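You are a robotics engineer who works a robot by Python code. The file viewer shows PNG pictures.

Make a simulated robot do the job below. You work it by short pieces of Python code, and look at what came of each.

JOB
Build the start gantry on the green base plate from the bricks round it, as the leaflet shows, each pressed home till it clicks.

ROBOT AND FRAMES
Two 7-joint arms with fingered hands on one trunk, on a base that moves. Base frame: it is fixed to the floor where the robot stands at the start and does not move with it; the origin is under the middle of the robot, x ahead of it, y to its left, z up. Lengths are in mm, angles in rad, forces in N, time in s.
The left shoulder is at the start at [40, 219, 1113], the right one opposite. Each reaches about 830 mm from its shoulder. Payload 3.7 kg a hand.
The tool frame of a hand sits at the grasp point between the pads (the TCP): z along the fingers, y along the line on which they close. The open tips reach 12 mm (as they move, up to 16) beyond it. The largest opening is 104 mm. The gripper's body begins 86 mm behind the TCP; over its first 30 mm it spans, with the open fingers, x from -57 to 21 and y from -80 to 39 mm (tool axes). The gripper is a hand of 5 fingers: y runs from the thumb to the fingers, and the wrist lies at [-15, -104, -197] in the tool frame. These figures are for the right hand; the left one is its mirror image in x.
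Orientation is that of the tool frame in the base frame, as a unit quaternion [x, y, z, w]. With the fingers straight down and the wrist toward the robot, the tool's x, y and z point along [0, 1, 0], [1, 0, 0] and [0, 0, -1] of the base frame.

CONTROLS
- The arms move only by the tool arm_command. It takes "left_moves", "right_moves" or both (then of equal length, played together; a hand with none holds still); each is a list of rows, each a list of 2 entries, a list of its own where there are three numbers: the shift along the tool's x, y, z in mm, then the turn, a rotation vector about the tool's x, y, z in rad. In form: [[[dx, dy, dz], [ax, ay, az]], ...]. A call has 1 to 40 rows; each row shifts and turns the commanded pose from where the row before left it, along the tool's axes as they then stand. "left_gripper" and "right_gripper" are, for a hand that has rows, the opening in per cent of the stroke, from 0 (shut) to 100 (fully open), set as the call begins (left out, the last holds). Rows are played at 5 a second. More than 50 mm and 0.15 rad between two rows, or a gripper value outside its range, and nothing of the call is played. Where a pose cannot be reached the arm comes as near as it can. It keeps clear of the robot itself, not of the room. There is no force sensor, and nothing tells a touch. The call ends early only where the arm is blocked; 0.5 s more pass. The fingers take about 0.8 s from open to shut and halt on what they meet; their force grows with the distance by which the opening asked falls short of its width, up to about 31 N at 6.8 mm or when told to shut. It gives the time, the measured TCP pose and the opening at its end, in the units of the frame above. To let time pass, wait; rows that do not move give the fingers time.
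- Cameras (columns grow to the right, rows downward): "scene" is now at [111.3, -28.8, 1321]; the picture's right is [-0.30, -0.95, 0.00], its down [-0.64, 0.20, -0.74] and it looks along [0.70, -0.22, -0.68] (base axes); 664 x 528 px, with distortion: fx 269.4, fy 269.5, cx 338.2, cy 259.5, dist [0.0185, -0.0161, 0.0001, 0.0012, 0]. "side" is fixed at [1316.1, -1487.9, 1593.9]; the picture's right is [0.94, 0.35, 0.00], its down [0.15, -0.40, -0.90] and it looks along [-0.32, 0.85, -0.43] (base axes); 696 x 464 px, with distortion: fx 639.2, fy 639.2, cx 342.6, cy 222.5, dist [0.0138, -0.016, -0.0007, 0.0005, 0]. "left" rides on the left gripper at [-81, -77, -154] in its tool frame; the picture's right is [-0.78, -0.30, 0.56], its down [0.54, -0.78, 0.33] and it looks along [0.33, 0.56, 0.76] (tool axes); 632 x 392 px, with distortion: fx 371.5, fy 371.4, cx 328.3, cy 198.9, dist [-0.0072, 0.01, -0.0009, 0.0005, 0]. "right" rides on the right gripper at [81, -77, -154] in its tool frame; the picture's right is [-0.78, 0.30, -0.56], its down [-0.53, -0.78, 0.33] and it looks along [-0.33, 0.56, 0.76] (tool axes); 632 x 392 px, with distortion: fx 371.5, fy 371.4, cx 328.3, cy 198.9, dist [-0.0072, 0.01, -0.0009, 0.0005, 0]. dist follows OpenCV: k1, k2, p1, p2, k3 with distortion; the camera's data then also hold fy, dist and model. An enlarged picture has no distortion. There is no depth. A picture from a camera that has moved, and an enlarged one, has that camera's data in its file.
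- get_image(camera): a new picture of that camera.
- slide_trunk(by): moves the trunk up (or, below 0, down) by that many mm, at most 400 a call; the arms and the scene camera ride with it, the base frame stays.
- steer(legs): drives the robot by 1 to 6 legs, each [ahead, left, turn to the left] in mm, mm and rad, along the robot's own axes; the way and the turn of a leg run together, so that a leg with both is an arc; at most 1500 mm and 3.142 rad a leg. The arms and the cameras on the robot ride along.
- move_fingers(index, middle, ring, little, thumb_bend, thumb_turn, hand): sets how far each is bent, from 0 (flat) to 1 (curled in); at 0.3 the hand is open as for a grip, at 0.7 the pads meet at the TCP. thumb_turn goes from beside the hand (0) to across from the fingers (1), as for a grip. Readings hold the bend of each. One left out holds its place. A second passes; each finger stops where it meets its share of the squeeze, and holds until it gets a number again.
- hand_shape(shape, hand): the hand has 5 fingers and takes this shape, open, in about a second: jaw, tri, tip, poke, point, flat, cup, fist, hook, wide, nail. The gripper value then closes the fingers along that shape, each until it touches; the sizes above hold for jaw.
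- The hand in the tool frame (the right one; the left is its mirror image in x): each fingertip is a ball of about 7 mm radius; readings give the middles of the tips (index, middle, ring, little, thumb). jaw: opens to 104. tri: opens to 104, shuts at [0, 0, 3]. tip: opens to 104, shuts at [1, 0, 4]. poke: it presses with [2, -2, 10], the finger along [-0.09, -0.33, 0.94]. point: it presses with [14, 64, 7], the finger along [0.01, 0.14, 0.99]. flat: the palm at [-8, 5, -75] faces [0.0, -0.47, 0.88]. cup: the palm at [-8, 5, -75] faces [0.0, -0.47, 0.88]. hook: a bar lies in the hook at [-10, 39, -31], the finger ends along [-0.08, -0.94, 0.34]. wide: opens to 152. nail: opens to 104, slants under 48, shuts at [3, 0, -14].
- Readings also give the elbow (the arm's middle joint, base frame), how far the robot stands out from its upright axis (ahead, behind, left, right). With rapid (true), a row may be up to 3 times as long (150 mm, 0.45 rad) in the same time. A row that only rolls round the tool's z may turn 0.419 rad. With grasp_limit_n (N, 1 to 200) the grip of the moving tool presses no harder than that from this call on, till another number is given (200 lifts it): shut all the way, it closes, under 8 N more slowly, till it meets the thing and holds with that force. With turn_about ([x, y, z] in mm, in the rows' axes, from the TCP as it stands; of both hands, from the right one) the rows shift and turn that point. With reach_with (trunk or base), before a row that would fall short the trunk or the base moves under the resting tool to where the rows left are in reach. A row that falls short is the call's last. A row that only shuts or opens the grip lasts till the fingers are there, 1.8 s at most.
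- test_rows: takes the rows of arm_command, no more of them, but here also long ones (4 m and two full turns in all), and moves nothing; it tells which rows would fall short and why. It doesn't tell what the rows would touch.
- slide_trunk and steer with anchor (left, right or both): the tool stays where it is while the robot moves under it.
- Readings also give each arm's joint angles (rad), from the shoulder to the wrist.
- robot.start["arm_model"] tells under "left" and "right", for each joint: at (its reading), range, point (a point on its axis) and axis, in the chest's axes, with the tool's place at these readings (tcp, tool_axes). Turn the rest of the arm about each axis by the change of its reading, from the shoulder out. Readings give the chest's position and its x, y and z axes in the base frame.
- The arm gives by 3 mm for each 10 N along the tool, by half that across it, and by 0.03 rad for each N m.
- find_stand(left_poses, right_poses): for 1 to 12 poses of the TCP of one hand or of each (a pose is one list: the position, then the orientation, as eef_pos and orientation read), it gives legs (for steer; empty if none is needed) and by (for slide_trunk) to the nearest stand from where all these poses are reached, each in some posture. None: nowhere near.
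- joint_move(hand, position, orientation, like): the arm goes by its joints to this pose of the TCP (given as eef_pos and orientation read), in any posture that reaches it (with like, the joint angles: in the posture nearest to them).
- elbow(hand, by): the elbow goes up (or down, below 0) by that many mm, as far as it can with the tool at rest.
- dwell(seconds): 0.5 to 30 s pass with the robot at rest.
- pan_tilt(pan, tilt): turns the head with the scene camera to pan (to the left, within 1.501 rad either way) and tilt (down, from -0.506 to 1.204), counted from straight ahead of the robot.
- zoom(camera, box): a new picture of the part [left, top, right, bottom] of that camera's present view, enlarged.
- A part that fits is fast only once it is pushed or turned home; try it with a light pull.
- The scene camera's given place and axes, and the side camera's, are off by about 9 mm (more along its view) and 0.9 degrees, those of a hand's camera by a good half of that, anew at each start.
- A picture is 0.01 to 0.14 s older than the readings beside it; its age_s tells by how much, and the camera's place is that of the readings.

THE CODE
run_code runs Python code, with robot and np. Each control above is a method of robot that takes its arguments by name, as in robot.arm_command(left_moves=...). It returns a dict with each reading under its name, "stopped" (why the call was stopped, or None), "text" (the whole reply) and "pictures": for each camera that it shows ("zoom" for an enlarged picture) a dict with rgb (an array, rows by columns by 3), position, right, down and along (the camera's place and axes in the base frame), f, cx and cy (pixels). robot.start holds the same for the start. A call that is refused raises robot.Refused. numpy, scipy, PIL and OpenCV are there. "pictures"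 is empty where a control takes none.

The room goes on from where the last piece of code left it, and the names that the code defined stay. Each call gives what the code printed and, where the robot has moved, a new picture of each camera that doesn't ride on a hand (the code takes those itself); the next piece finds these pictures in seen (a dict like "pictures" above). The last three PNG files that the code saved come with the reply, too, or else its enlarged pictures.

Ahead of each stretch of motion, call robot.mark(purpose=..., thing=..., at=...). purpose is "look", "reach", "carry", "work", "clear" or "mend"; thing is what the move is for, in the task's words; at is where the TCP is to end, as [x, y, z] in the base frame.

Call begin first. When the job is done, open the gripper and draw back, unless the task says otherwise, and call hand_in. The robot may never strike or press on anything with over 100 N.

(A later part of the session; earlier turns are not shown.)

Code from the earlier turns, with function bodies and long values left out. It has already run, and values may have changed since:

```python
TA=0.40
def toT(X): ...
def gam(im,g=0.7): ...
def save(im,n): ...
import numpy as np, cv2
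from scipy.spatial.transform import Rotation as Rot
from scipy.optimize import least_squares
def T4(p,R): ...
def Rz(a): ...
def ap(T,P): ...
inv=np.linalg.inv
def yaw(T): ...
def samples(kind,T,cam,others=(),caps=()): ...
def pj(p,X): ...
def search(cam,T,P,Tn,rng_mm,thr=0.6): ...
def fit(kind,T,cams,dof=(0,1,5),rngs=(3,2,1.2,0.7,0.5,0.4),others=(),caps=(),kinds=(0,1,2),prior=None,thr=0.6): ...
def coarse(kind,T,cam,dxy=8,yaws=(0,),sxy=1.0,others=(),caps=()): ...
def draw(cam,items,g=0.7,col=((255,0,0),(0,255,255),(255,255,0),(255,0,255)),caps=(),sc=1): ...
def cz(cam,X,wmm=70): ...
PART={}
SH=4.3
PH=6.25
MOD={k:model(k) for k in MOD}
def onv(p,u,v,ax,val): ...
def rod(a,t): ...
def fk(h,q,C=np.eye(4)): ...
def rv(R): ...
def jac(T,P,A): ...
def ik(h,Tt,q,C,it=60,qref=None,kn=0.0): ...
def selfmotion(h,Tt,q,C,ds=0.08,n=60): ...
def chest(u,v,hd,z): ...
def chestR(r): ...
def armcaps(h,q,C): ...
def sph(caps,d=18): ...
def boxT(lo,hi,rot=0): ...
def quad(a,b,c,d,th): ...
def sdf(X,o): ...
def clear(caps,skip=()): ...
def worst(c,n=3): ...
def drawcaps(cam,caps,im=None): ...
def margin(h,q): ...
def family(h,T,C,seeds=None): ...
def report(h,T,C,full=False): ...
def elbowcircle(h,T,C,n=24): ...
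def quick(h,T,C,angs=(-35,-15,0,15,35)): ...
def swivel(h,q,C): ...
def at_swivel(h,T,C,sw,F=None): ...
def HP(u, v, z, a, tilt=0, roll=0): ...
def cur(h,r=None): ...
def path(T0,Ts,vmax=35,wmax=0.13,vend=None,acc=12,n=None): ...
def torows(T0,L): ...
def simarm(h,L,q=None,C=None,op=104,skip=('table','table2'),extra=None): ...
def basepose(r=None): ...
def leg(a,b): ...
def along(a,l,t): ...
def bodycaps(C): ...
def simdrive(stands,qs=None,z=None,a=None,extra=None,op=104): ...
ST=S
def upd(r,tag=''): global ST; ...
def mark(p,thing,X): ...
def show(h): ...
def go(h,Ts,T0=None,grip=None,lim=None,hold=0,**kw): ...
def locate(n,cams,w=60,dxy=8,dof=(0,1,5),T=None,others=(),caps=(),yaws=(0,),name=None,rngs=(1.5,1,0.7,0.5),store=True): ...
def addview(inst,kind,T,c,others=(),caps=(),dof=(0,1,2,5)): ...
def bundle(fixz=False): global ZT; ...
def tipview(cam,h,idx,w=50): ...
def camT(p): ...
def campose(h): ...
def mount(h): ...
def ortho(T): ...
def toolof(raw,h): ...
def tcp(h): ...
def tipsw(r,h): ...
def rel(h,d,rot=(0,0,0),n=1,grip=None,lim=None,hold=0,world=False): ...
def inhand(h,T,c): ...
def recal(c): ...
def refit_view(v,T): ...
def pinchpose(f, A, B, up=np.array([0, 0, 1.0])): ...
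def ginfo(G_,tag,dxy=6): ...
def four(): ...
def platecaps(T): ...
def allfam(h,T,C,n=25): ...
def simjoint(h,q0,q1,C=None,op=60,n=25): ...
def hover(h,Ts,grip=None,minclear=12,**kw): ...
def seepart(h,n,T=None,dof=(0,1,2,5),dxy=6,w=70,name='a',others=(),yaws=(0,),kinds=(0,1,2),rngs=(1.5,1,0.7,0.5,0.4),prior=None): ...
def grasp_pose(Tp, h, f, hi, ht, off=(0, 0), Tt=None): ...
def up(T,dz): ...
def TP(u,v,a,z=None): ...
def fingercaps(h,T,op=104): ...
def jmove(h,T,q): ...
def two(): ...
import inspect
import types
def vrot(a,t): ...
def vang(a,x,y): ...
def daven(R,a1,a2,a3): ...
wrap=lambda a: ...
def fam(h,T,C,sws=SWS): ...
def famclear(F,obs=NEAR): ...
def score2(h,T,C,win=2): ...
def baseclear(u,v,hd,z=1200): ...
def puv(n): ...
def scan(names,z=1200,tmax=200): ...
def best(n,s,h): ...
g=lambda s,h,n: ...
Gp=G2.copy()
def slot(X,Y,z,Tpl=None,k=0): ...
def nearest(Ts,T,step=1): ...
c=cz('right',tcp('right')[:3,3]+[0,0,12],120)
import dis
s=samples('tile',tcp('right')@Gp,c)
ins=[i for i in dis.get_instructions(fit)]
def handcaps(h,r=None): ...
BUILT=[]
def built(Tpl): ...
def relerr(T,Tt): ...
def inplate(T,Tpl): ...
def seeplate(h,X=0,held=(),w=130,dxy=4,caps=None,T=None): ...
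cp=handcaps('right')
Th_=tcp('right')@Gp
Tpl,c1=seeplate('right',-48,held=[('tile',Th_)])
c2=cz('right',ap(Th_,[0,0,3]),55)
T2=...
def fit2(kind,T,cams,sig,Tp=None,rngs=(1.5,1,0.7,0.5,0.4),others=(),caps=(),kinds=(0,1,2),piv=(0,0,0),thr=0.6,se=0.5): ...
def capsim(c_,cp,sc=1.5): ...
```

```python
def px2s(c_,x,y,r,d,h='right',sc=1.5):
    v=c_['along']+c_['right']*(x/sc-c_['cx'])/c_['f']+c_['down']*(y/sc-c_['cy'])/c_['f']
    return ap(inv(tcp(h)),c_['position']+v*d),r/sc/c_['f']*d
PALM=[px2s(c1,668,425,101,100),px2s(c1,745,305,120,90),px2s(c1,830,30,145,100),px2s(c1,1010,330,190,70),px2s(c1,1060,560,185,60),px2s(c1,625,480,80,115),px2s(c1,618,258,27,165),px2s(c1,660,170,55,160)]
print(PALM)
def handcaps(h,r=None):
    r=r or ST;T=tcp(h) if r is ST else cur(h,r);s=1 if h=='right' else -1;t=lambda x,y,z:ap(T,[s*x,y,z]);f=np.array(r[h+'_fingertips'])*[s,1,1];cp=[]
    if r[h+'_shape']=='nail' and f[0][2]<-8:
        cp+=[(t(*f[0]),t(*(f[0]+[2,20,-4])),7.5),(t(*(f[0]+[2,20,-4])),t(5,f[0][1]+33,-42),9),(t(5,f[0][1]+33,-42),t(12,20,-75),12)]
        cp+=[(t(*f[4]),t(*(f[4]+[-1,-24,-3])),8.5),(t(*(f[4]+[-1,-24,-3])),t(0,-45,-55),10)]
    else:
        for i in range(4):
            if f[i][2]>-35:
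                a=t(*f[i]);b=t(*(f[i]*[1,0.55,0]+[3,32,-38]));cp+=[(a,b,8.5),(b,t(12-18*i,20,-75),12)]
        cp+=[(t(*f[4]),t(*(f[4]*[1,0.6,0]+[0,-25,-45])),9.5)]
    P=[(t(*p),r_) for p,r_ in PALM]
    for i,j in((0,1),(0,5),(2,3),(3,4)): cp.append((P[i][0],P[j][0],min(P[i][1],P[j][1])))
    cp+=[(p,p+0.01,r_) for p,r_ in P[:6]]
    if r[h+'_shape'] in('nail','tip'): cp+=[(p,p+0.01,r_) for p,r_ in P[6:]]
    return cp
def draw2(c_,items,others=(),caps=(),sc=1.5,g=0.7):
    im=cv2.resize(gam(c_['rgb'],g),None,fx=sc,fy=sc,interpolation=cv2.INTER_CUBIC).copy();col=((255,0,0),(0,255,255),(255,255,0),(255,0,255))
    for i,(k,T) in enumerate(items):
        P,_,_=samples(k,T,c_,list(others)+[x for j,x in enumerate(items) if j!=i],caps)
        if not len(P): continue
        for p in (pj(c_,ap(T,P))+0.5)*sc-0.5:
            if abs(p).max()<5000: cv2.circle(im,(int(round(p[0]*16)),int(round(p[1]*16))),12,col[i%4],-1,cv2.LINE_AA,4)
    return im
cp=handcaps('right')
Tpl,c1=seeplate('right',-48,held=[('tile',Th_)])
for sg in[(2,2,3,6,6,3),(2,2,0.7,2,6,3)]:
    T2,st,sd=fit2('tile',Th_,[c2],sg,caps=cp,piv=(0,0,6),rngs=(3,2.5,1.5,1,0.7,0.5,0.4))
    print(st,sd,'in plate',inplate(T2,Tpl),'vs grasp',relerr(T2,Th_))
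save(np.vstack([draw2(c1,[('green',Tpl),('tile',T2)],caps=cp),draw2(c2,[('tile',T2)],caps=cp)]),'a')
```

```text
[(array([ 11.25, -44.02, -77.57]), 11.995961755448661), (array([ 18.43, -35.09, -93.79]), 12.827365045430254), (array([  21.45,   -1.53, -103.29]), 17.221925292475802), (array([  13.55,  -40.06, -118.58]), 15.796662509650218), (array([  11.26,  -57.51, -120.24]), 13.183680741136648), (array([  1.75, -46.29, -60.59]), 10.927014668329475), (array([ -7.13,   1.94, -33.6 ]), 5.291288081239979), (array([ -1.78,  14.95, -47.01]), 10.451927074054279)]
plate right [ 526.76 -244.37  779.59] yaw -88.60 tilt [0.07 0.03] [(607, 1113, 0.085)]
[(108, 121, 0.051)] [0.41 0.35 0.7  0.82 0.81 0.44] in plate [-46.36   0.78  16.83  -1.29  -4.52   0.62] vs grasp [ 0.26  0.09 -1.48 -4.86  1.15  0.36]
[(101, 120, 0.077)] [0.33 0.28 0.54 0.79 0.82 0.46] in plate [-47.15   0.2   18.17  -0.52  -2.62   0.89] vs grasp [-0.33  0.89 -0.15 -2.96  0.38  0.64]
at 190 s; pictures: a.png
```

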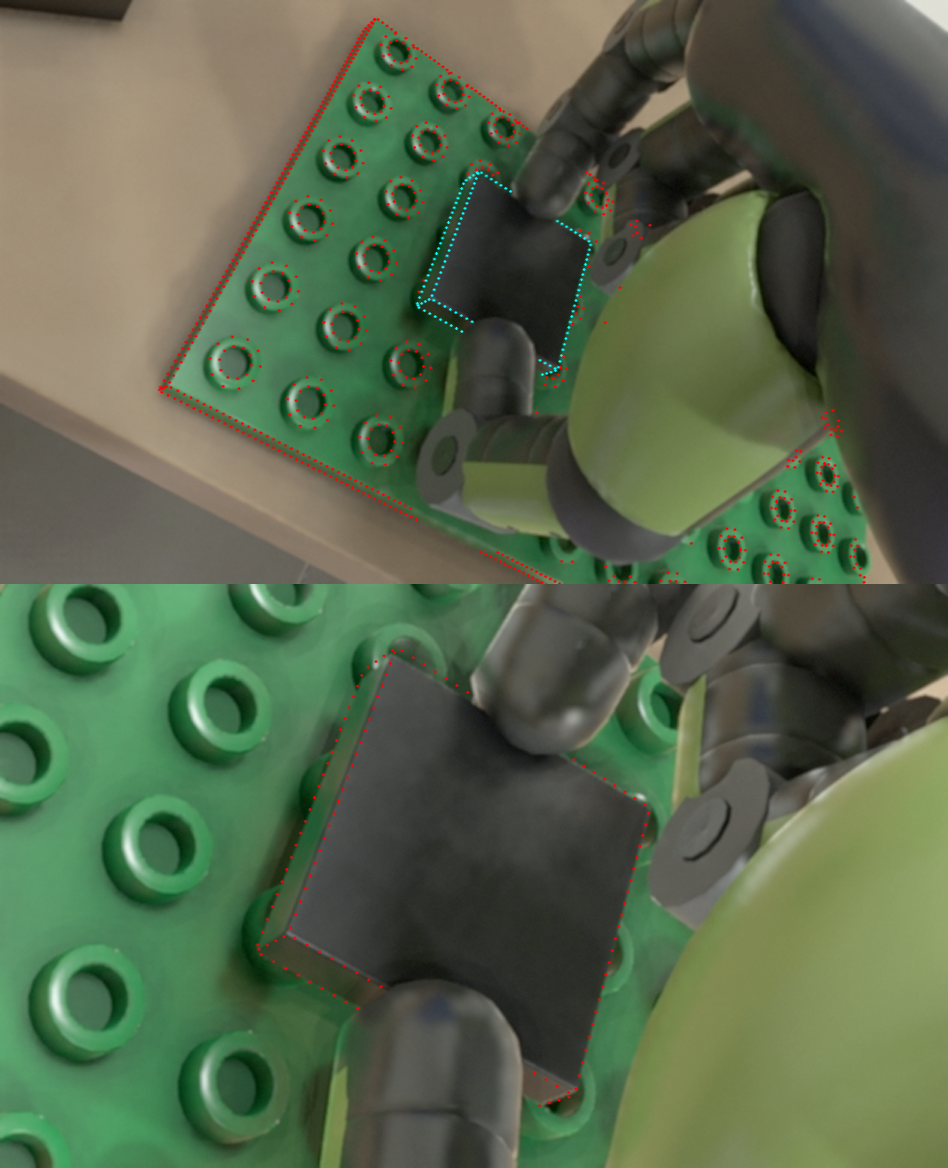

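```python
T2,st,sd=fit2('tile',T2,[c2],(2,2,1.2,3,6,3),Tp=Th_,caps=cp,piv=(0,0,6),rngs=(1,0.7,0.5,0.4));print(st,inplate(T2,Tpl))
def align(h,T,Tt,piv=6,tilt=0.0,T0=None):
    # hand pose that brings the held part (seen at T) to Tt; corrects yaw fully, tilt by the given share
    T0=tcp(h) if T0 is None else T0;Tt=nearest(Tt,T);w=Rot.from_matrix(Tt[:3,:3]@T[:3,:3].T).as_rotvec()*[tilt,tilt,1]
    R=Rot.from_rotvec(w).as_matrix();p=ap(T,[0,0,piv]);pt=ap(Tt,[0,0,piv])
    return T4(pt+R@(T0[:3,3]-p),R@T0[:3,:3])
T0=tcp('right');Tn=align('right',T2,slot(-48,0,PH+SH-0.3,Tpl),tilt=0.5,T0=T0);print(relerr(Tn,T0))
Gt=inv(T0)@T2
r=go('right',[up(Tn,3),Tn],T0=T0,vmax=3,acc=3);show('right')
cp=handcaps('right');Th_=tcp('right')@Gt
Tpl,c1=seeplate('right',-48,held=[('tile',Th_)])
c2=cz('right',ap(Th_,[0,0,3]),55)
for sg in[(2,2,3,6,6,3),(2,2,0.7,2,6,3)]:
    T2,st,sd=fit2('tile',Th_,[c2],sg,caps=cp,piv=(0,0,6),rngs=(2,1.5,1,0.7,0.5,0.4))
    print(st,'in plate',inplate(T2,Tpl),'vs grasp',relerr(T2,Th_))
T3,st,sd=fit2('tile',T2,[c2],(3,3,0.01,0.01,0.01,5),Tp=nearest(slot(-48,0,PH+SH,Tpl),T2),caps=cp,rngs=(1.5,1,0.7,0.5,0.4));print(st,'flat on studs',inplate(T3,Tpl))
s_=cz('side',T3[:3,3],70)
save(np.vstack([draw2(c2,[('tile',T3)],caps=cp),cv2.resize(gam(s_['rgb'],0.6),(948,632))]),'a')
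```

```text
[(100, 121, 0.055)] [-46.73   0.39  17.47  -1.32  -3.64   0.54]
[ 1.24 -0.54  7.25 -0.69  1.8   0.57]
right tcp [ 524.48 -197.53  785.2 ] ypr [ 1.55 -1.87  1.75] w 26.0 elbow [ 165.55 -378.55  937.1 ] q [ 0.    0.41  0.19  1.71  0.07 -1.19  0.6 ] chest [-102.89 -151.93   40.44] 1225.2 t 190.7
plate right [ 525.22 -245.69  780.32] yaw -88.61 tilt [ 0.05 -0.03] [(563, 1028, 0.077)]
[(112, 119, 0.026)] in plate [-48.1   -0.3   10.69  -0.4    0.42   0.08] vs grasp [ 0.38 -0.25 -0.29  2.24 -0.31  0.17]
[(109, 120, 0.034)] in plate [-48.1   -0.31  10.73  -0.59   0.22   0.06] vs grasp [ 0.37 -0.26 -0.25  2.04 -0.12  0.16]
[(114, 119, 0.051)] flat on studs [-47.99  -0.19  10.55  -0.     0.     0.03]
at 191 s; pictures: scene, side, a.png
```

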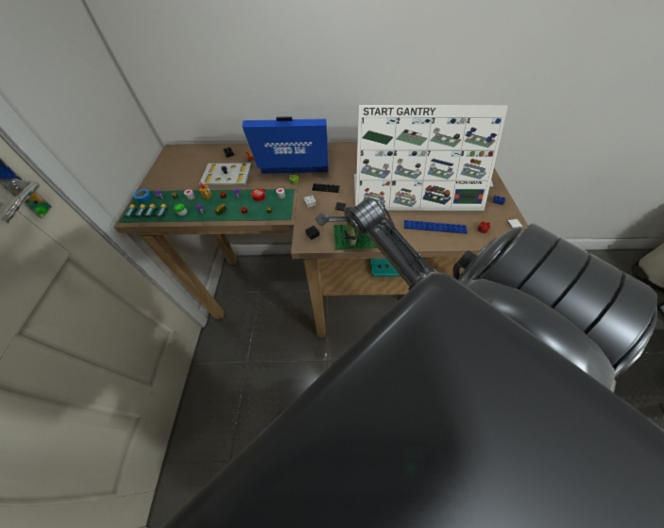

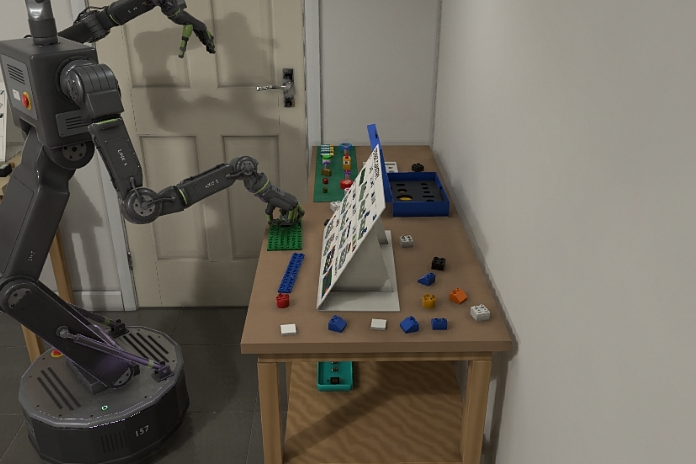

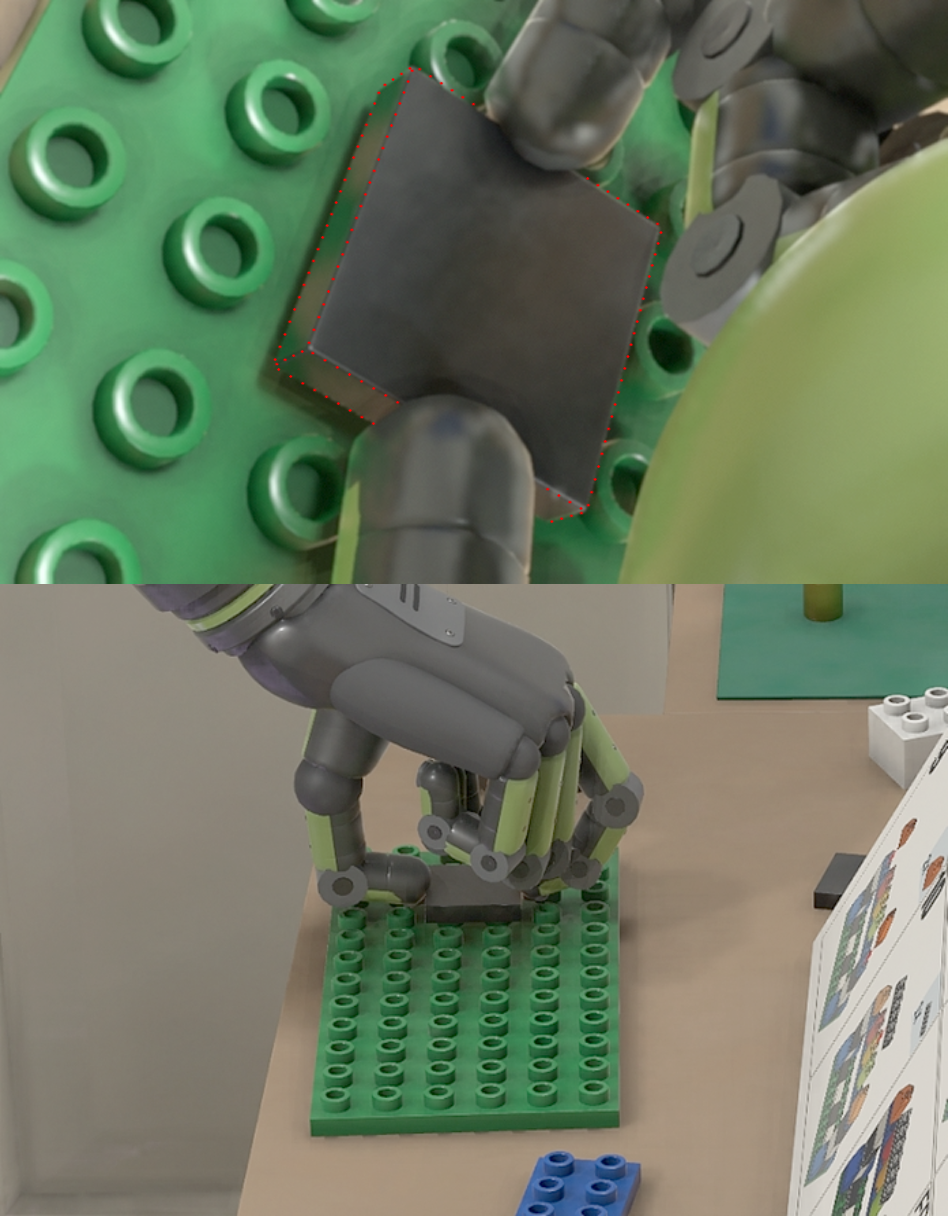

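```python
def look(h,kind,Tpred,X,sg=(2,2,3,4,4,3),wp=130,w=55,name='a',side=False,rngs=(2,1.5,1,0.7,0.5,0.4),dxy=0,piv=6):
    cp=handcaps(h);Tpl,c1=seeplate(h,X,held=[(kind,Tpred)],w=wp,dxy=dxy)
    c2=cz(h,ap(Tpred,[0,0,MOD[kind]['h']/2]),w)
    T2,st,sd=fit2(kind,Tpred,[c2],sg,caps=cp,others=built(Tpl),piv=(0,0,piv),rngs=rngs)
    f=np.array(ST[h+'_fingertips'])[[0,4]]
    print(kind,st,'in plate',inplate(T2,Tpl),'tips in plate',ap(inv(Tpl)@tcp(h),f).ravel().round(1))
    ims=[draw2(c2,[(kind,T2)],others=built(Tpl),caps=cp)]
    if side: s_=cz('side',ap(T2,[0,0,5]),70);ims.append(cv2.resize(gam(s_['rgb'],0.6),(ims[0].shape[1],632)))
    if name: save(np.vstack(ims),name)
    return T2,Tpl,c2
Gt=inv(tcp('right'))@T3
mark('work','black tile',up(tcp('right'),-2)[:3,3])
rel('right',[0,0,-2],world=True);show('right')
T2,Tpl,c2=look('right','tile',tcp('right')@Gt,-48,side=True)
```

```text
right tcp [ 524.48 -197.53  784.7 ] ypr [ 1.55 -1.91  1.91] w 26.3 elbow [ 165.55 -378.55  937.1 ] q [ 0.    0.41  0.19  1.71  0.07 -1.19  0.6 ] chest [-103.12 -151.72   40.44] 1226.6 t 191.2
plate right [ 525.28 -245.8   780.19] yaw -88.59 tilt [0.03 0.02] [(557, 1025, 0.082)]
tile [(111, 119, 0.03)] in plate [-48.05  -0.25  10.46  -0.15   0.36   0.01] tips in plate [-49.3  19.2  18.8 -47.9 -22.8  19.3]
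at 191 s; pictures: scene, side, a.png
```

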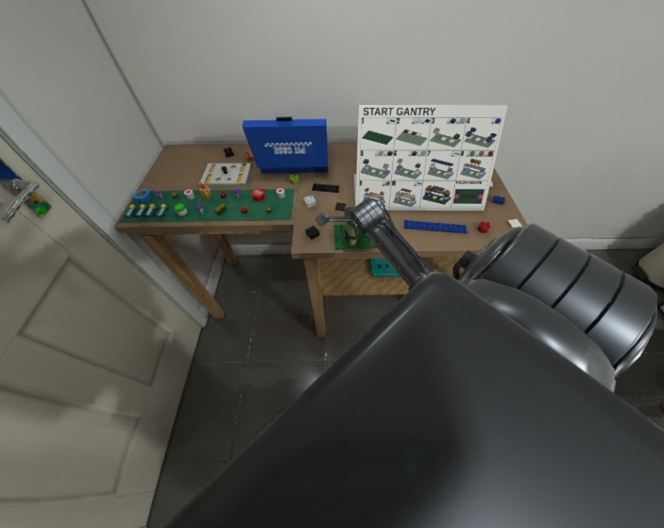

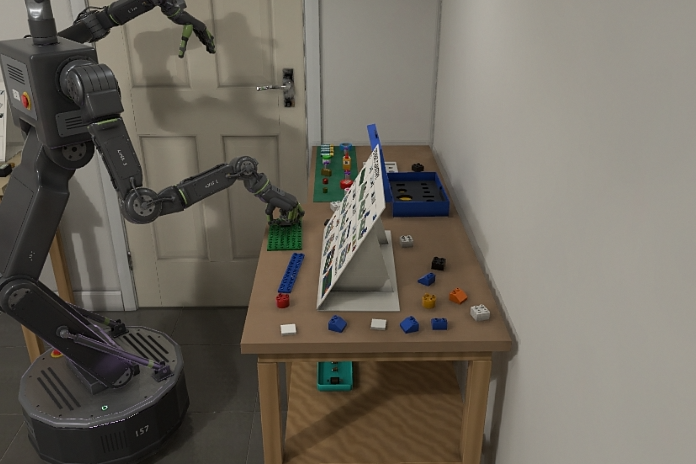

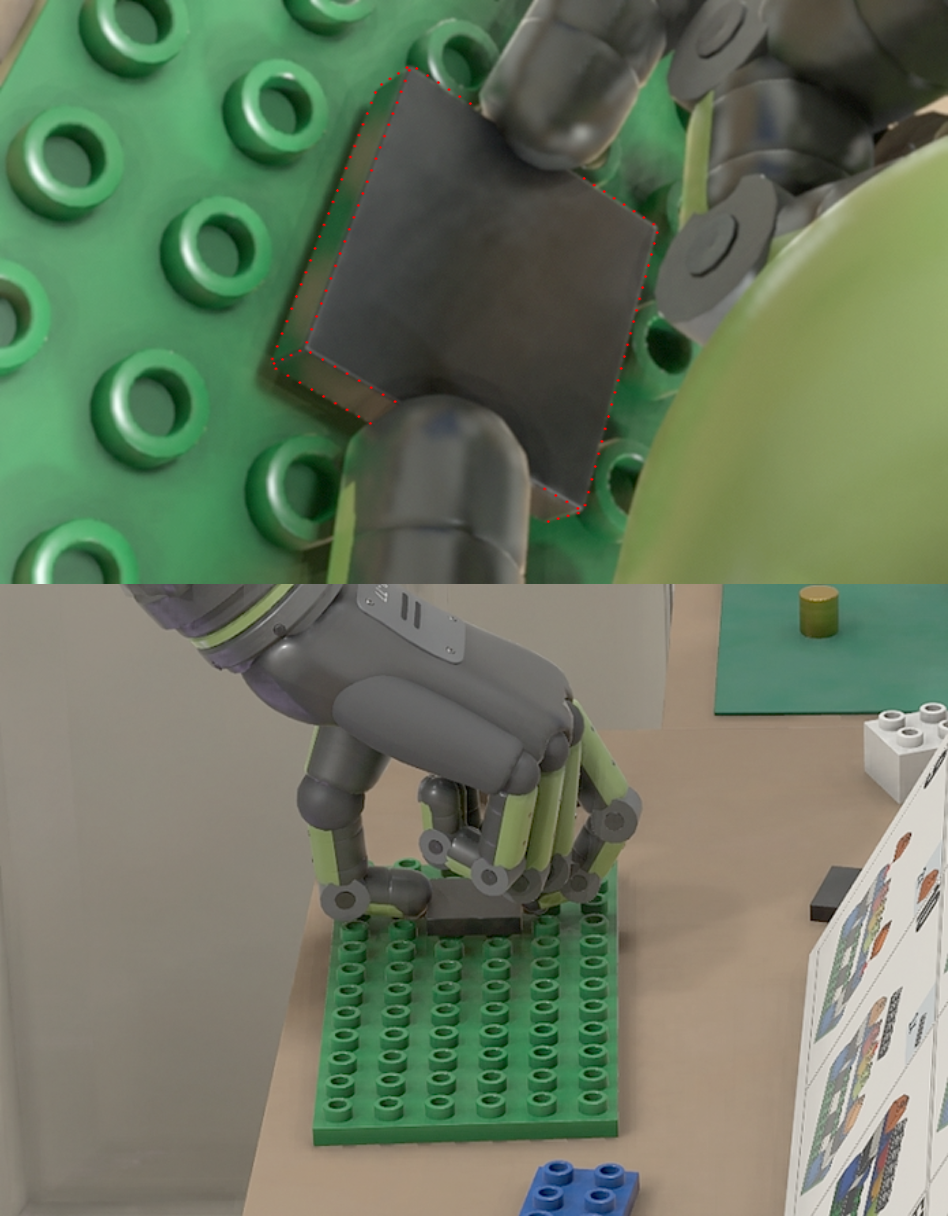

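```python
T0=tcp('right');Ttile=T2.copy();PART['G'][1]=Tpl
Rup=HP(0,0,0,1.4)[:3,:3];P=ap(Tpl,[-48,0,PH+SH+PH+13])
Tn=T4(P-Rup@[2,-2,10],Rup)
mark('clear','black tile',Tn[:3,3])
L=path(T0,[up(T0,14),Tn],vmax=14,acc=7)
rows=[[[0,0,0],[0,0,0]]]+torows(T0,L)
upd(robot.arm_command(right_moves=rows,right_gripper=40),'go')
mark('reach','black tile',up(Tn,-13)[:3,3])
upd(robot.hand_shape(shape='poke',hand='right'));show('right');print(ST['right_fingertips'],ST['right_bend'])
T2,Tpl,c2=look('right','tile',Ttile,-48,side=True,dxy=3)
```

```text
right tcp [ 526.82 -199.18  815.4 ] ypr [ 1.32 -0.12 -0.19] w 0.0 elbow [ 182.63 -373.61  942.  ] q [ 0.06  0.44  0.19  1.76  0.08 -1.33  0.58] chest [-102.65 -151.38   40.44] 1225.2 t 194.9
[[1.5, 8.1, 5.0], [-8.9, -3.3, -45.1], [-25.0, -7.5, -52.3], [-38.7, -8.6, -56.3], [11.5, 0.1, -39.0]] [0.66, 0.91, 0.93, 0.93, 1.0, 0.95]
plate right [ 521.66 -248.59  780.77] yaw -87.73 tilt [0.1  0.07] [(694, 1315, 0.084)]
tile [(75, 133, 0.117)] in plate [-50.29   2.67   9.62   1.16  -0.51  -0.46] tips in plate [-49.6  16.2  31.  -59.9   8.3  75. ]
at 195 s; pictures: scene, side, a.png
```

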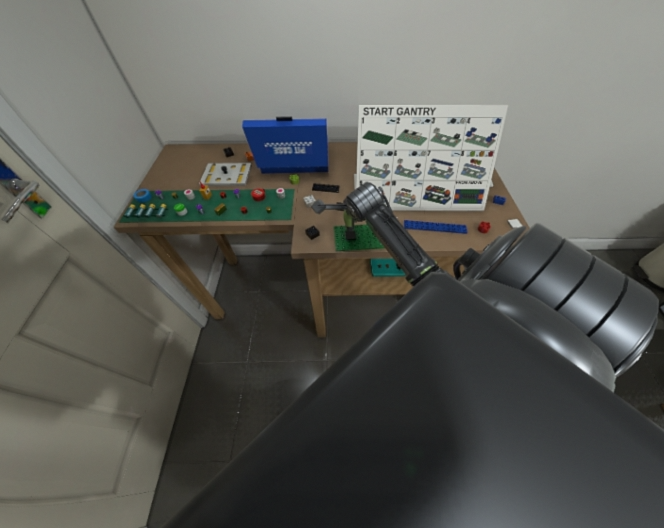

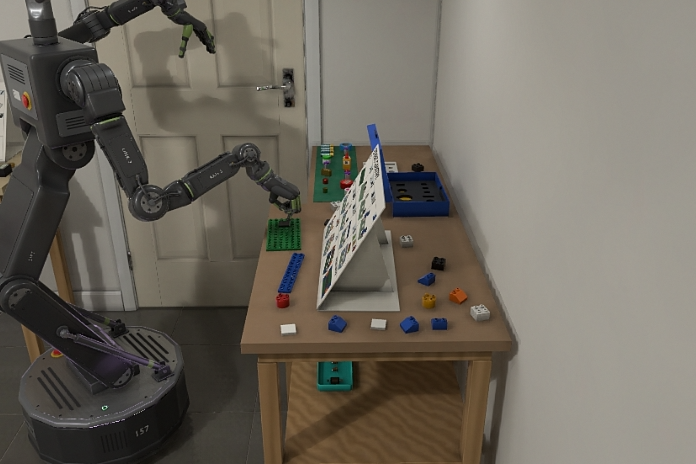

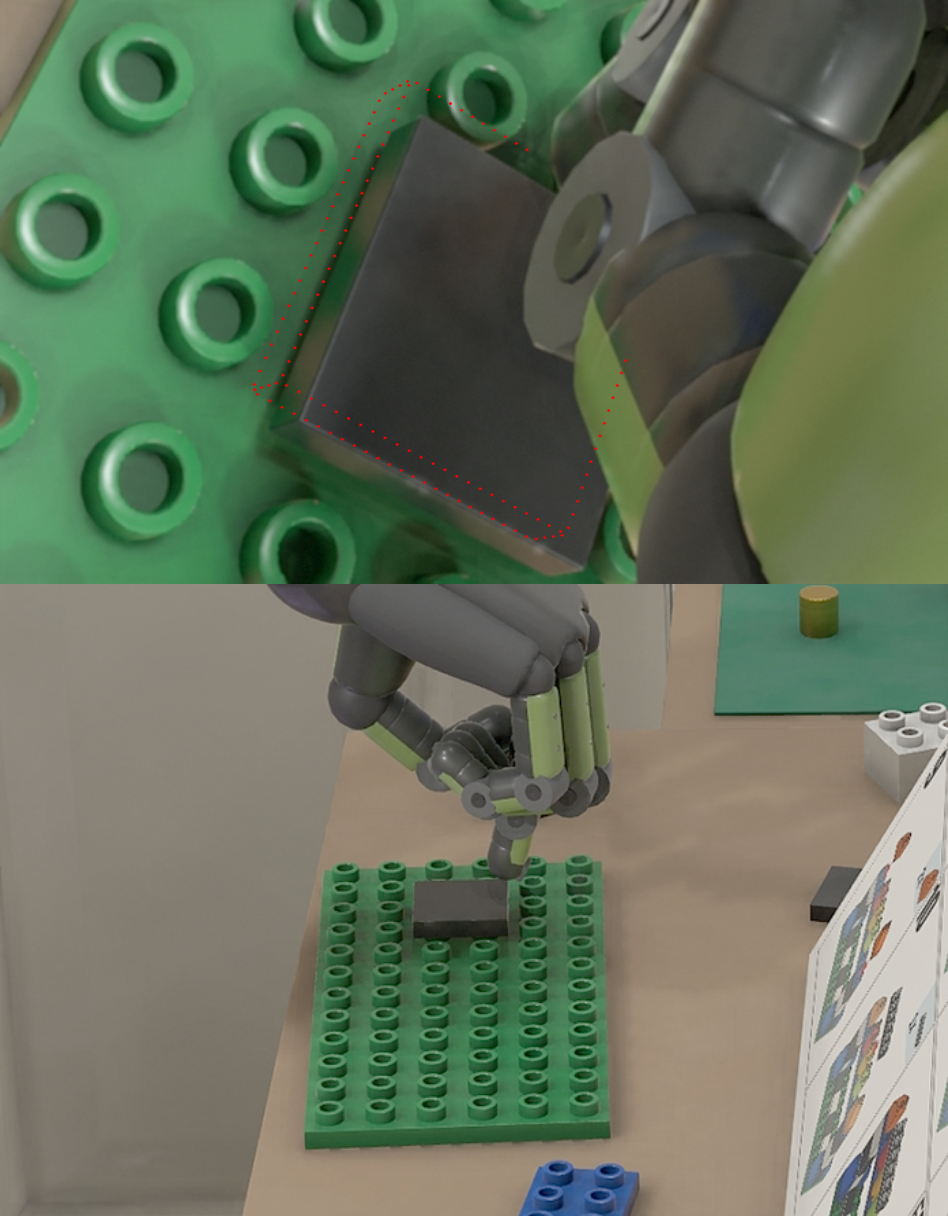

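```python
PART['G'][1]=Tpl
cp=handcaps('right');t=lambda *p:ap(tcp('right'),p);cp2=cp+[(t(11.5,0,-39),t(8,-25,-50),11)]
Tq=nearest(slot(-48,0,PH+SH,Tpl),Ttile)
for sg in[(3,3,0.01,0.01,0.01,5),(3,3,3,3,3,5)]:
    T3,st,sd=fit2('tile',Tq,[c2],sg,caps=cp2,rngs=(2,1.5,1,0.7,0.5,0.4));print(st,inplate(T3,Tpl))
save(draw2(c2,[('tile',T3)],caps=cp2),'a')
r=robot.get_image(camera='right');print(r.keys(),r.get('right_fingertips'),r.get('right_bend'))
```

```text
[(118, 133, 0.046)] [-48.05  -0.15  10.55  -0.     0.    -0.02]
[(126, 134, 0.045)] [-48.04  -0.18  10.44  -1.83   0.2   -0.46]
dict_keys(['stopped', 'text', 'taken', 'pictures']) None None
at 195 s; pictures: a.png
```

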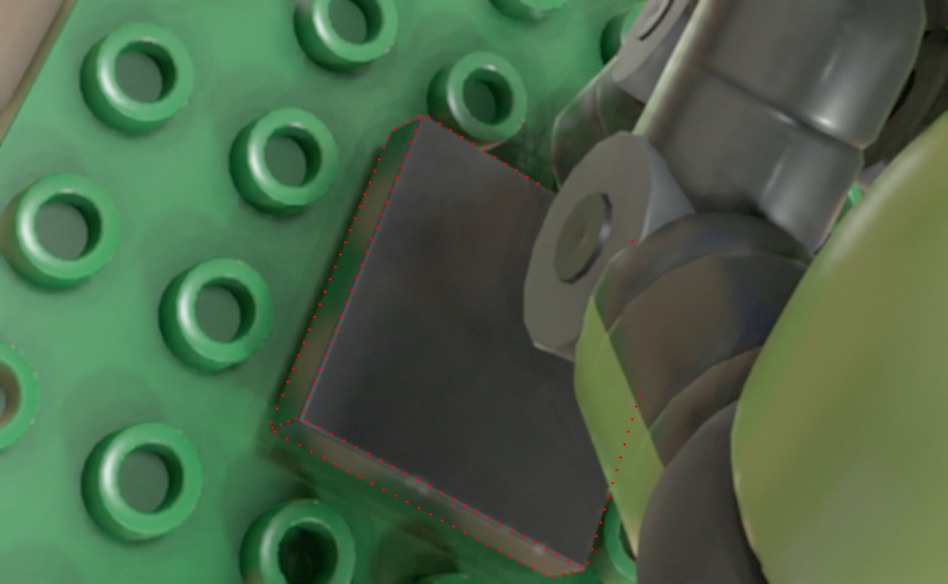

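```python
T0=tcp('right');Rup=T0[:3,:3];P=ap(Tpl,[-48,0,PH+SH+PH+3.5])
Tn=T4(P-Rup@[2,0,10],Rup)
go('right',[Tn],T0=T0,lim=200,vmax=8,acc=5);show('right');print(ST['right_fingertips'],ST['right_bend'])
def caps_poke(h):
    s=1 if h=='right' else -1;t=lambda x,y,z:ap(tcp(h),[s*x,y,z]);return handcaps(h)+[(t(11.5,0,-39),t(8,-25,-50),12)]
def tile_on(h,X,z,kind='tile',Y=0,k=0,caps=None,name='a',side=True,dxy=3,w=55,sg=(3,3,3,3,3,5),rngs=(2,1.5,1,0.7,0.5,0.4),wp=130):
    cp=caps_poke(h) if caps is None else caps
    Tpl,c1=seeplate(h,X,held=[(kind,slot(X,Y,z,k=k))],caps=cp,dxy=dxy,w=wp);PART['G'][1]=Tpl
    Tq=slot(X,Y,z,Tpl,k);c2=cz(h,ap(Tq,[0,0,MOD[kind]['h']/2]),w)
    T3,st,sd=fit2(kind,Tq,[c2],sg,caps=cp,rngs=rngs,others=built(Tpl))
    print(kind,st,'in plate',inplate(T3,Tpl),'tips',ap(inv(Tpl)@tcp(h),np.array(ST[h+'_fingertips'])[[0,4]]).ravel().round(1),'tcp',ap(inv(Tpl),tcp(h)[:3,3]))
    ims=[draw2(c2,[(kind,T3)],others=built(Tpl),caps=cp)]
    if side: s_=cz('side',ap(T3,[0,0,5]),70);ims.append(cv2.resize(gam(s_['rgb'],0.6),(ims[0].shape[1],632)))
    if name: save(np.vstack(ims),name)
    return T3,Tpl,c2
T3,Tpl,c2=tile_on('right',-48,PH+SH)
```

```text
right tcp [ 519.86 -203.07  810.  ] ypr [ 1.32  0.03 -0.16] w 0.0 elbow [ 177.85 -380.28  943.7 ] q [ 0.02  0.43  0.19  1.78  0.08 -1.33  0.58] chest [-102.78 -151.43   40.45] 1225.2 t 196.0
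[[2.3, -0.6, 2.7], [-9.6, -2.7, -46.8], [-25.6, -6.8, -55.7], [-37.7, -7.9, -61.1], [6.2, -2.9, -41.2]] [0.71, 0.93, 0.95, 0.96, 1.0, 1.0]
plate right [ 522.09 -246.56  779.37] yaw -87.73 tilt [0.01 0.16] [(700, 1223, 0.084)]
tile [(123, 133, 0.051)] in plate [-48.16  -0.46  11.05  -1.97  -0.17  -0.37] tips [-47.1  -1.5  28.2 -51.2  -3.7  72.1] tcp [-44.82  -0.92  30.93]
at 196 s; pictures: scene, side, a.png
```

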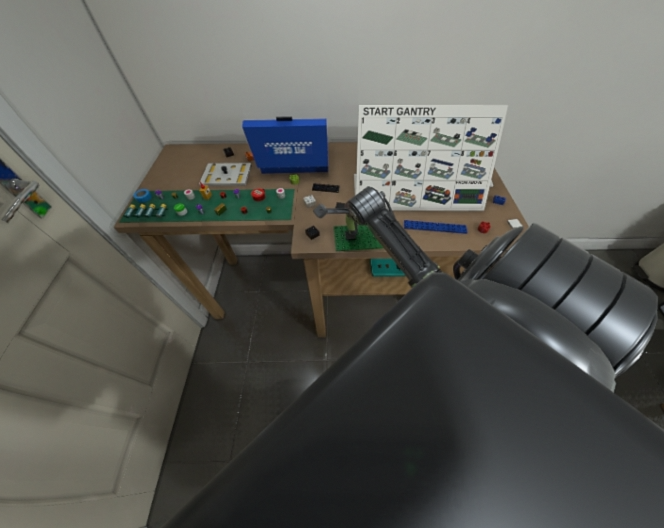

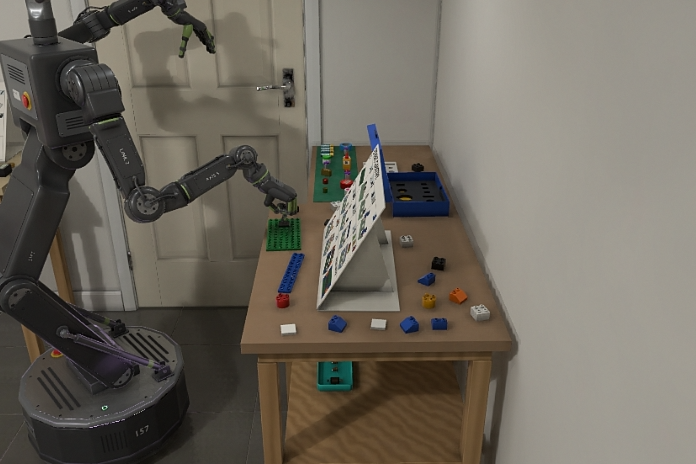

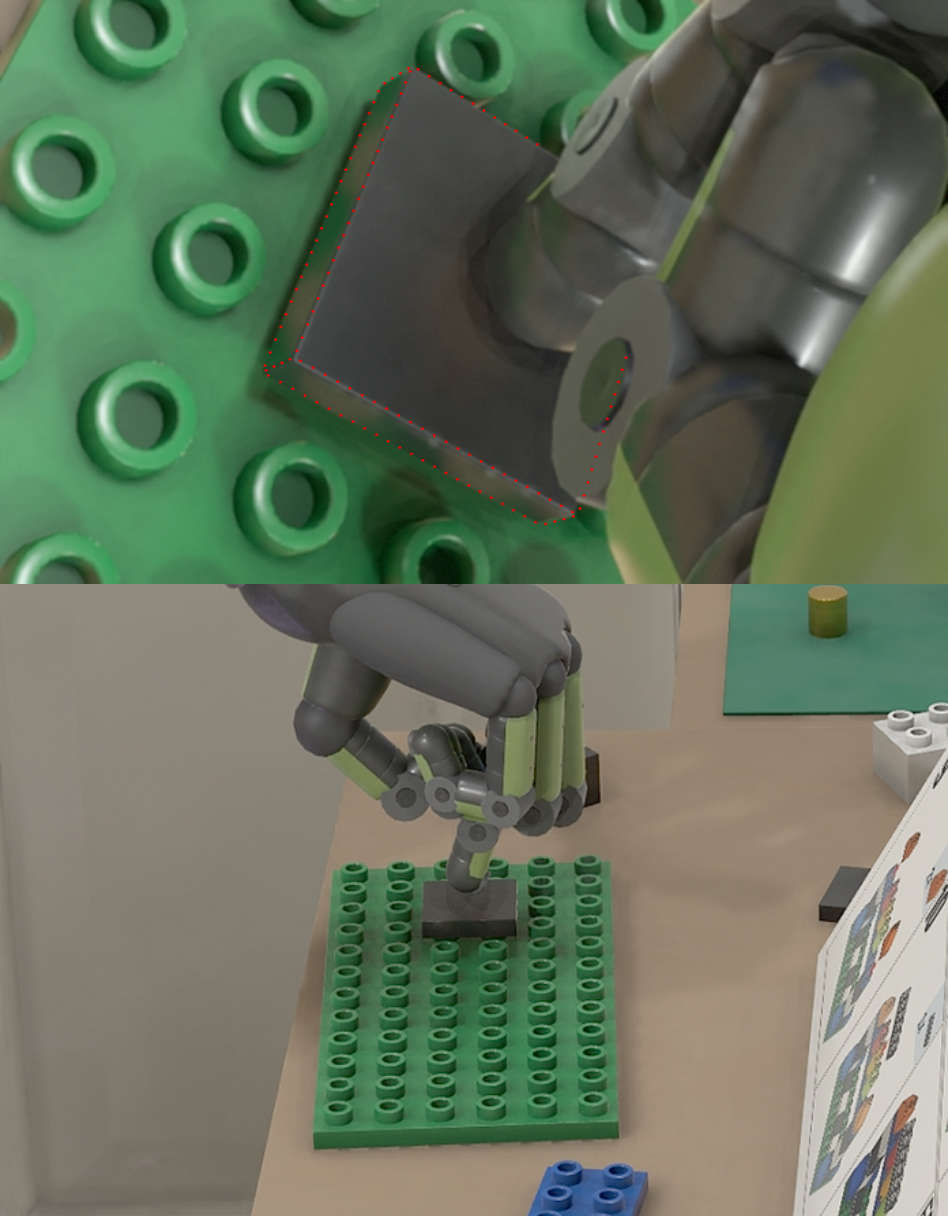

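```python
T0=tcp('right');d=Tpl[:3,:3]@[-0.9,1.5,-4];Ta=T0.copy();Ta[:3,3]+=d;Tb=up(Ta,-8)
mark('work','black tile',Tb[:3,3])
go('right',[Ta,Tb],T0=T0,vmax=3,acc=3);show('right');print(ST['right_fingertips'][0],ST['right_bend'])
T3,Tpl,c2=tile_on('right',-48,PH+SH/2,rngs=(3,2.5,2,1.5,1,0.7,0.5,0.4),sg=(0.7,0.7,3,3,3,2))
```

```text
right tcp [ 522.15 -202.52  803.  ] ypr [ 1.16 -0.67  0.02] w 0.0 elbow [ 175.42 -377.3   941.2 ] q [ 0.03  0.42  0.19  1.76  0.06 -1.29  0.59] chest [-103.65 -151.17   40.44] 1225.3 t 197.5
[2.2, -0.8, 1.5] [0.71, 0.93, 0.95, 0.96, 1.0, 1.0]
plate right [ 521.3  -247.09  779.66] yaw -87.75 tilt [-0.09  0.09] [(718, 1259, 0.089)]
tile [(92, 127, 0.134)] in plate [-48.07   0.09   8.49  -6.61  -2.25  -1.28] tips [-47.9   1.6  23.5 -52.   -1.   66.1] tcp [-45.65   2.32  24.97]
at 197 s; pictures: scene, side, a.png
```

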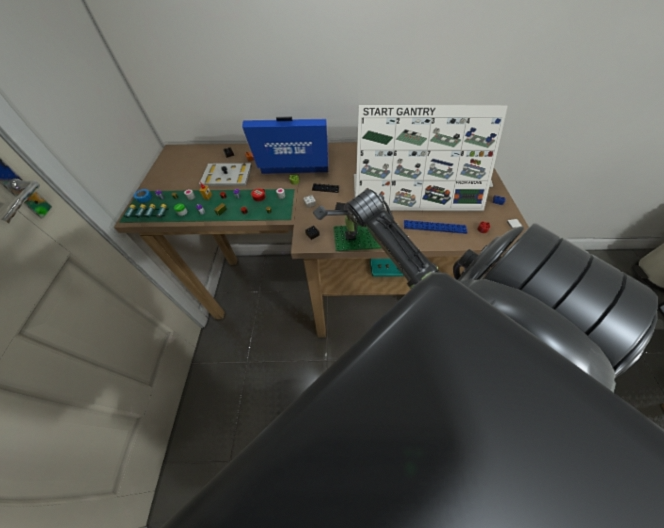

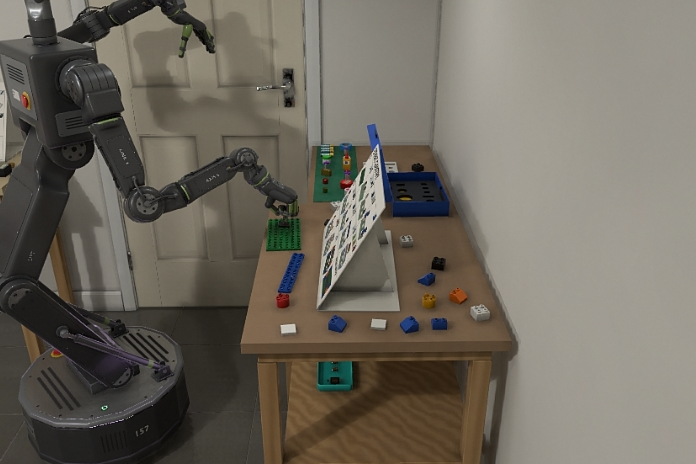

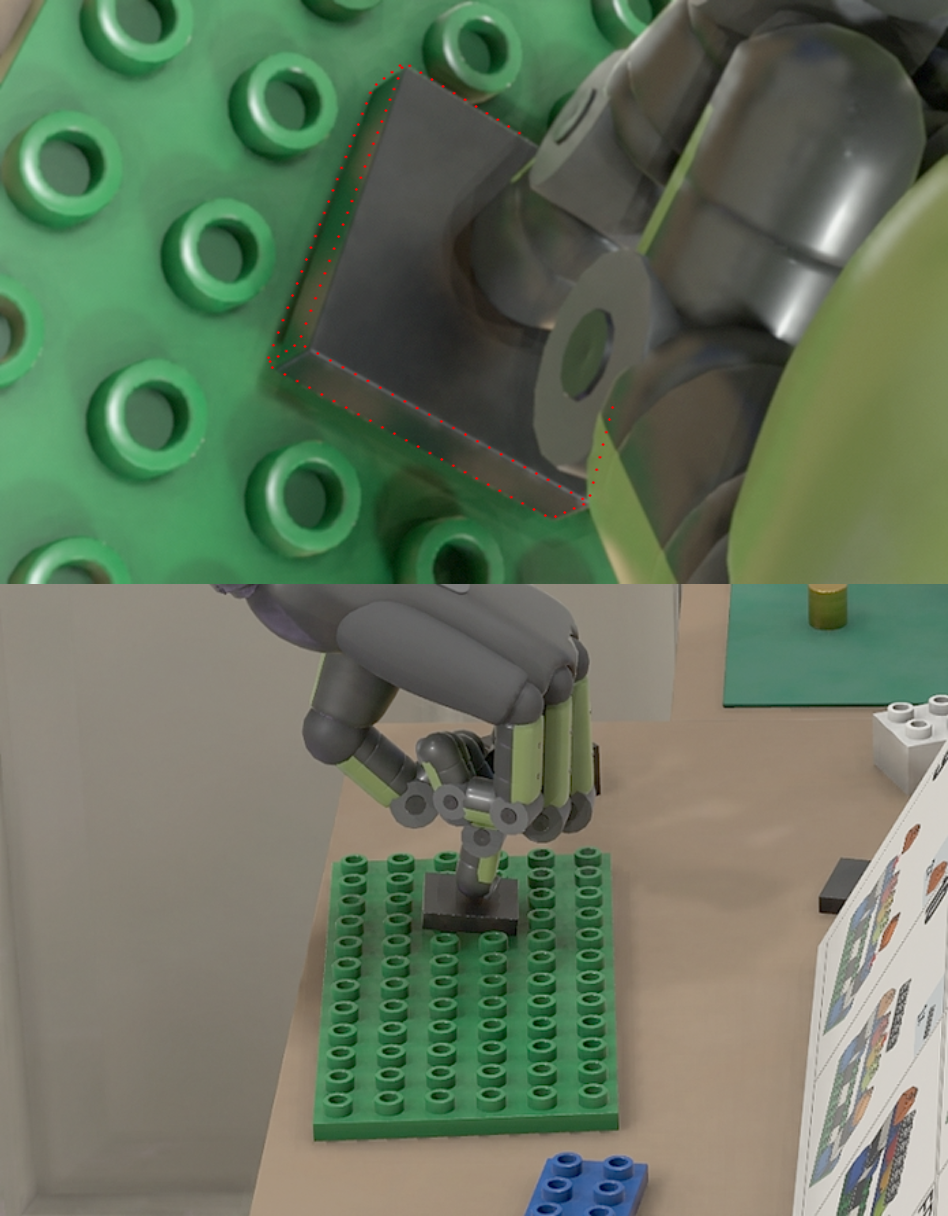

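```python
rel('right',Tpl[:3,:3]@[0,-1.5,-5],n=2,world=True);show('right');print(ST['right_fingertips'][0],ST['right_bend'])
T3,Tpl,c2=tile_on('right',-48,PH+1,rngs=(2,1.5,1,0.7,0.5,0.4),sg=(0.7,0.7,3,3,3,2))
```

```text
right tcp [ 523.37 -202.71  802.7 ] ypr [ 1.16 -1.18  0.08] w 0.0 elbow [ 174.18 -376.12  936.6 ] q [ 0.02  0.42  0.19  1.76  0.06 -1.28  0.59] chest [-104.2  -150.94   40.45] 1225.6 t 198.4
[2.4, -1.8, 1.8] [0.71, 0.93, 0.95, 0.96, 1.0, 1.0]
plate right [ 522.58 -247.    779.19] yaw -87.76 tilt [-0.08 -0.01] [(723, 1250, 0.1)]
tile [(120, 127, 0.045)] in plate [-47.9   -0.11   6.92  -1.05   0.01  -0.19] tips [-47.9   0.4  21.7 -51.5  -3.4  64.3] tcp [-45.51   2.15  23.54]
at 198 s; pictures: scene, side, a.png
```

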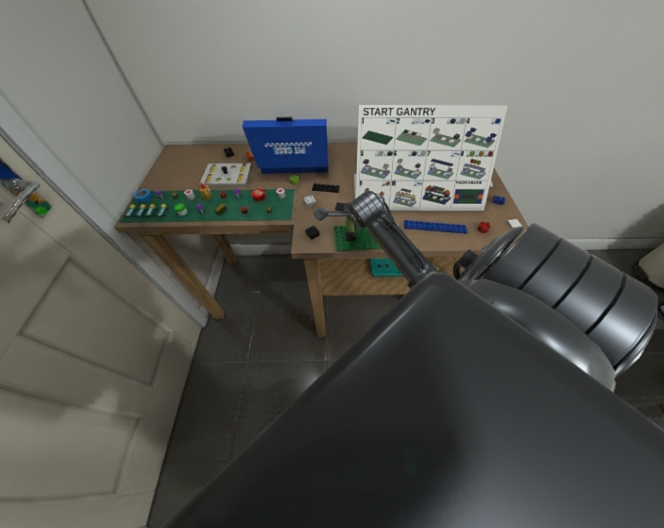

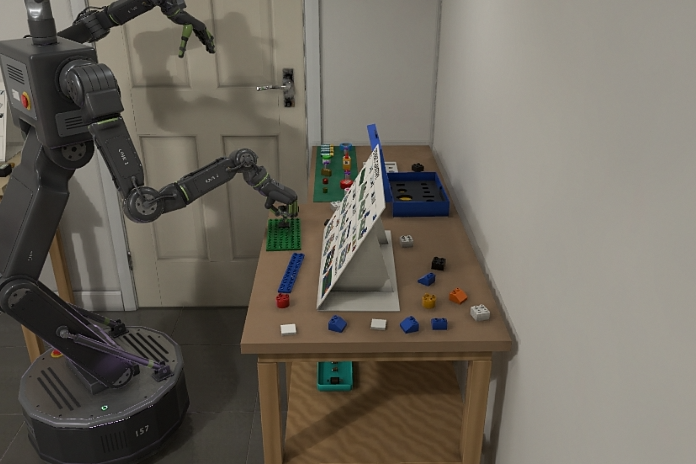

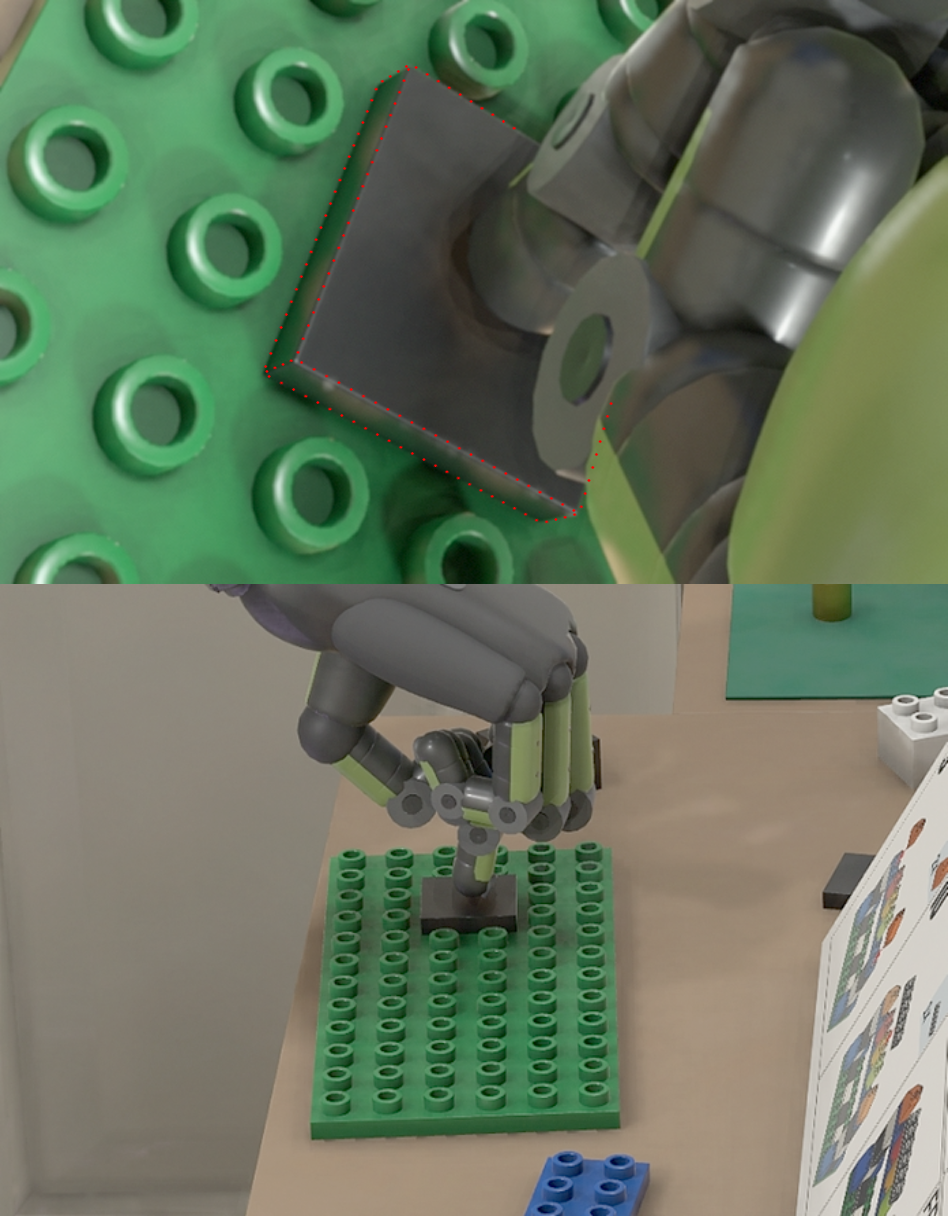

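```python
rel('right',Tpl[:3,:3]@[0,-0.5,-3],n=1,world=True);show('right');print(ST['right_fingertips'][0],ST['right_bend'])
T3,Tpl,c2=tile_on('right',-48,PH+0.5,rngs=(1.5,1,0.7,0.5,0.4),sg=(0.3,0.3,3,3,3,1))
T4_,st,sd=fit2('tile',slot(-48,0,PH+0.3),[c2],(0.01,0.01,3,0.01,0.01,0.01),caps=caps_poke('right'),rngs=(1,0.7,0.5,0.4));print(st,inplate(T4_,Tpl))
```

```text
right tcp [ 522.91 -202.52  802.8 ] ypr [ 1.16 -1.24 -0.02] w 0.0 elbow [ 171.06 -375.02  938.2 ] q [ 0.02  0.42  0.19  1.76  0.06 -1.28  0.59] chest [-105.03 -151.35   40.44] 1224.8 t 198.8
[1.9, -0.6, 1.7] [0.71, 0.93, 0.95, 0.96, 1.0, 1.0]
plate right [ 521.7  -247.15  778.41] yaw -87.75 tilt [0.13 0.09] [(704, 1250, 0.096)]
tile [(117, 128, 0.044)] in plate [-47.89  -0.06   6.82  -0.9    0.34  -0.12] tips [-47.6   1.2  22.1 -51.6  -1.8  64. ] tcp [-45.68   1.72  23.77]
[(80, 128, 0.055)] [-48.    -0.     7.22  -0.     0.     0.  ]
at 199 s; pictures: scene, side, a.png
```

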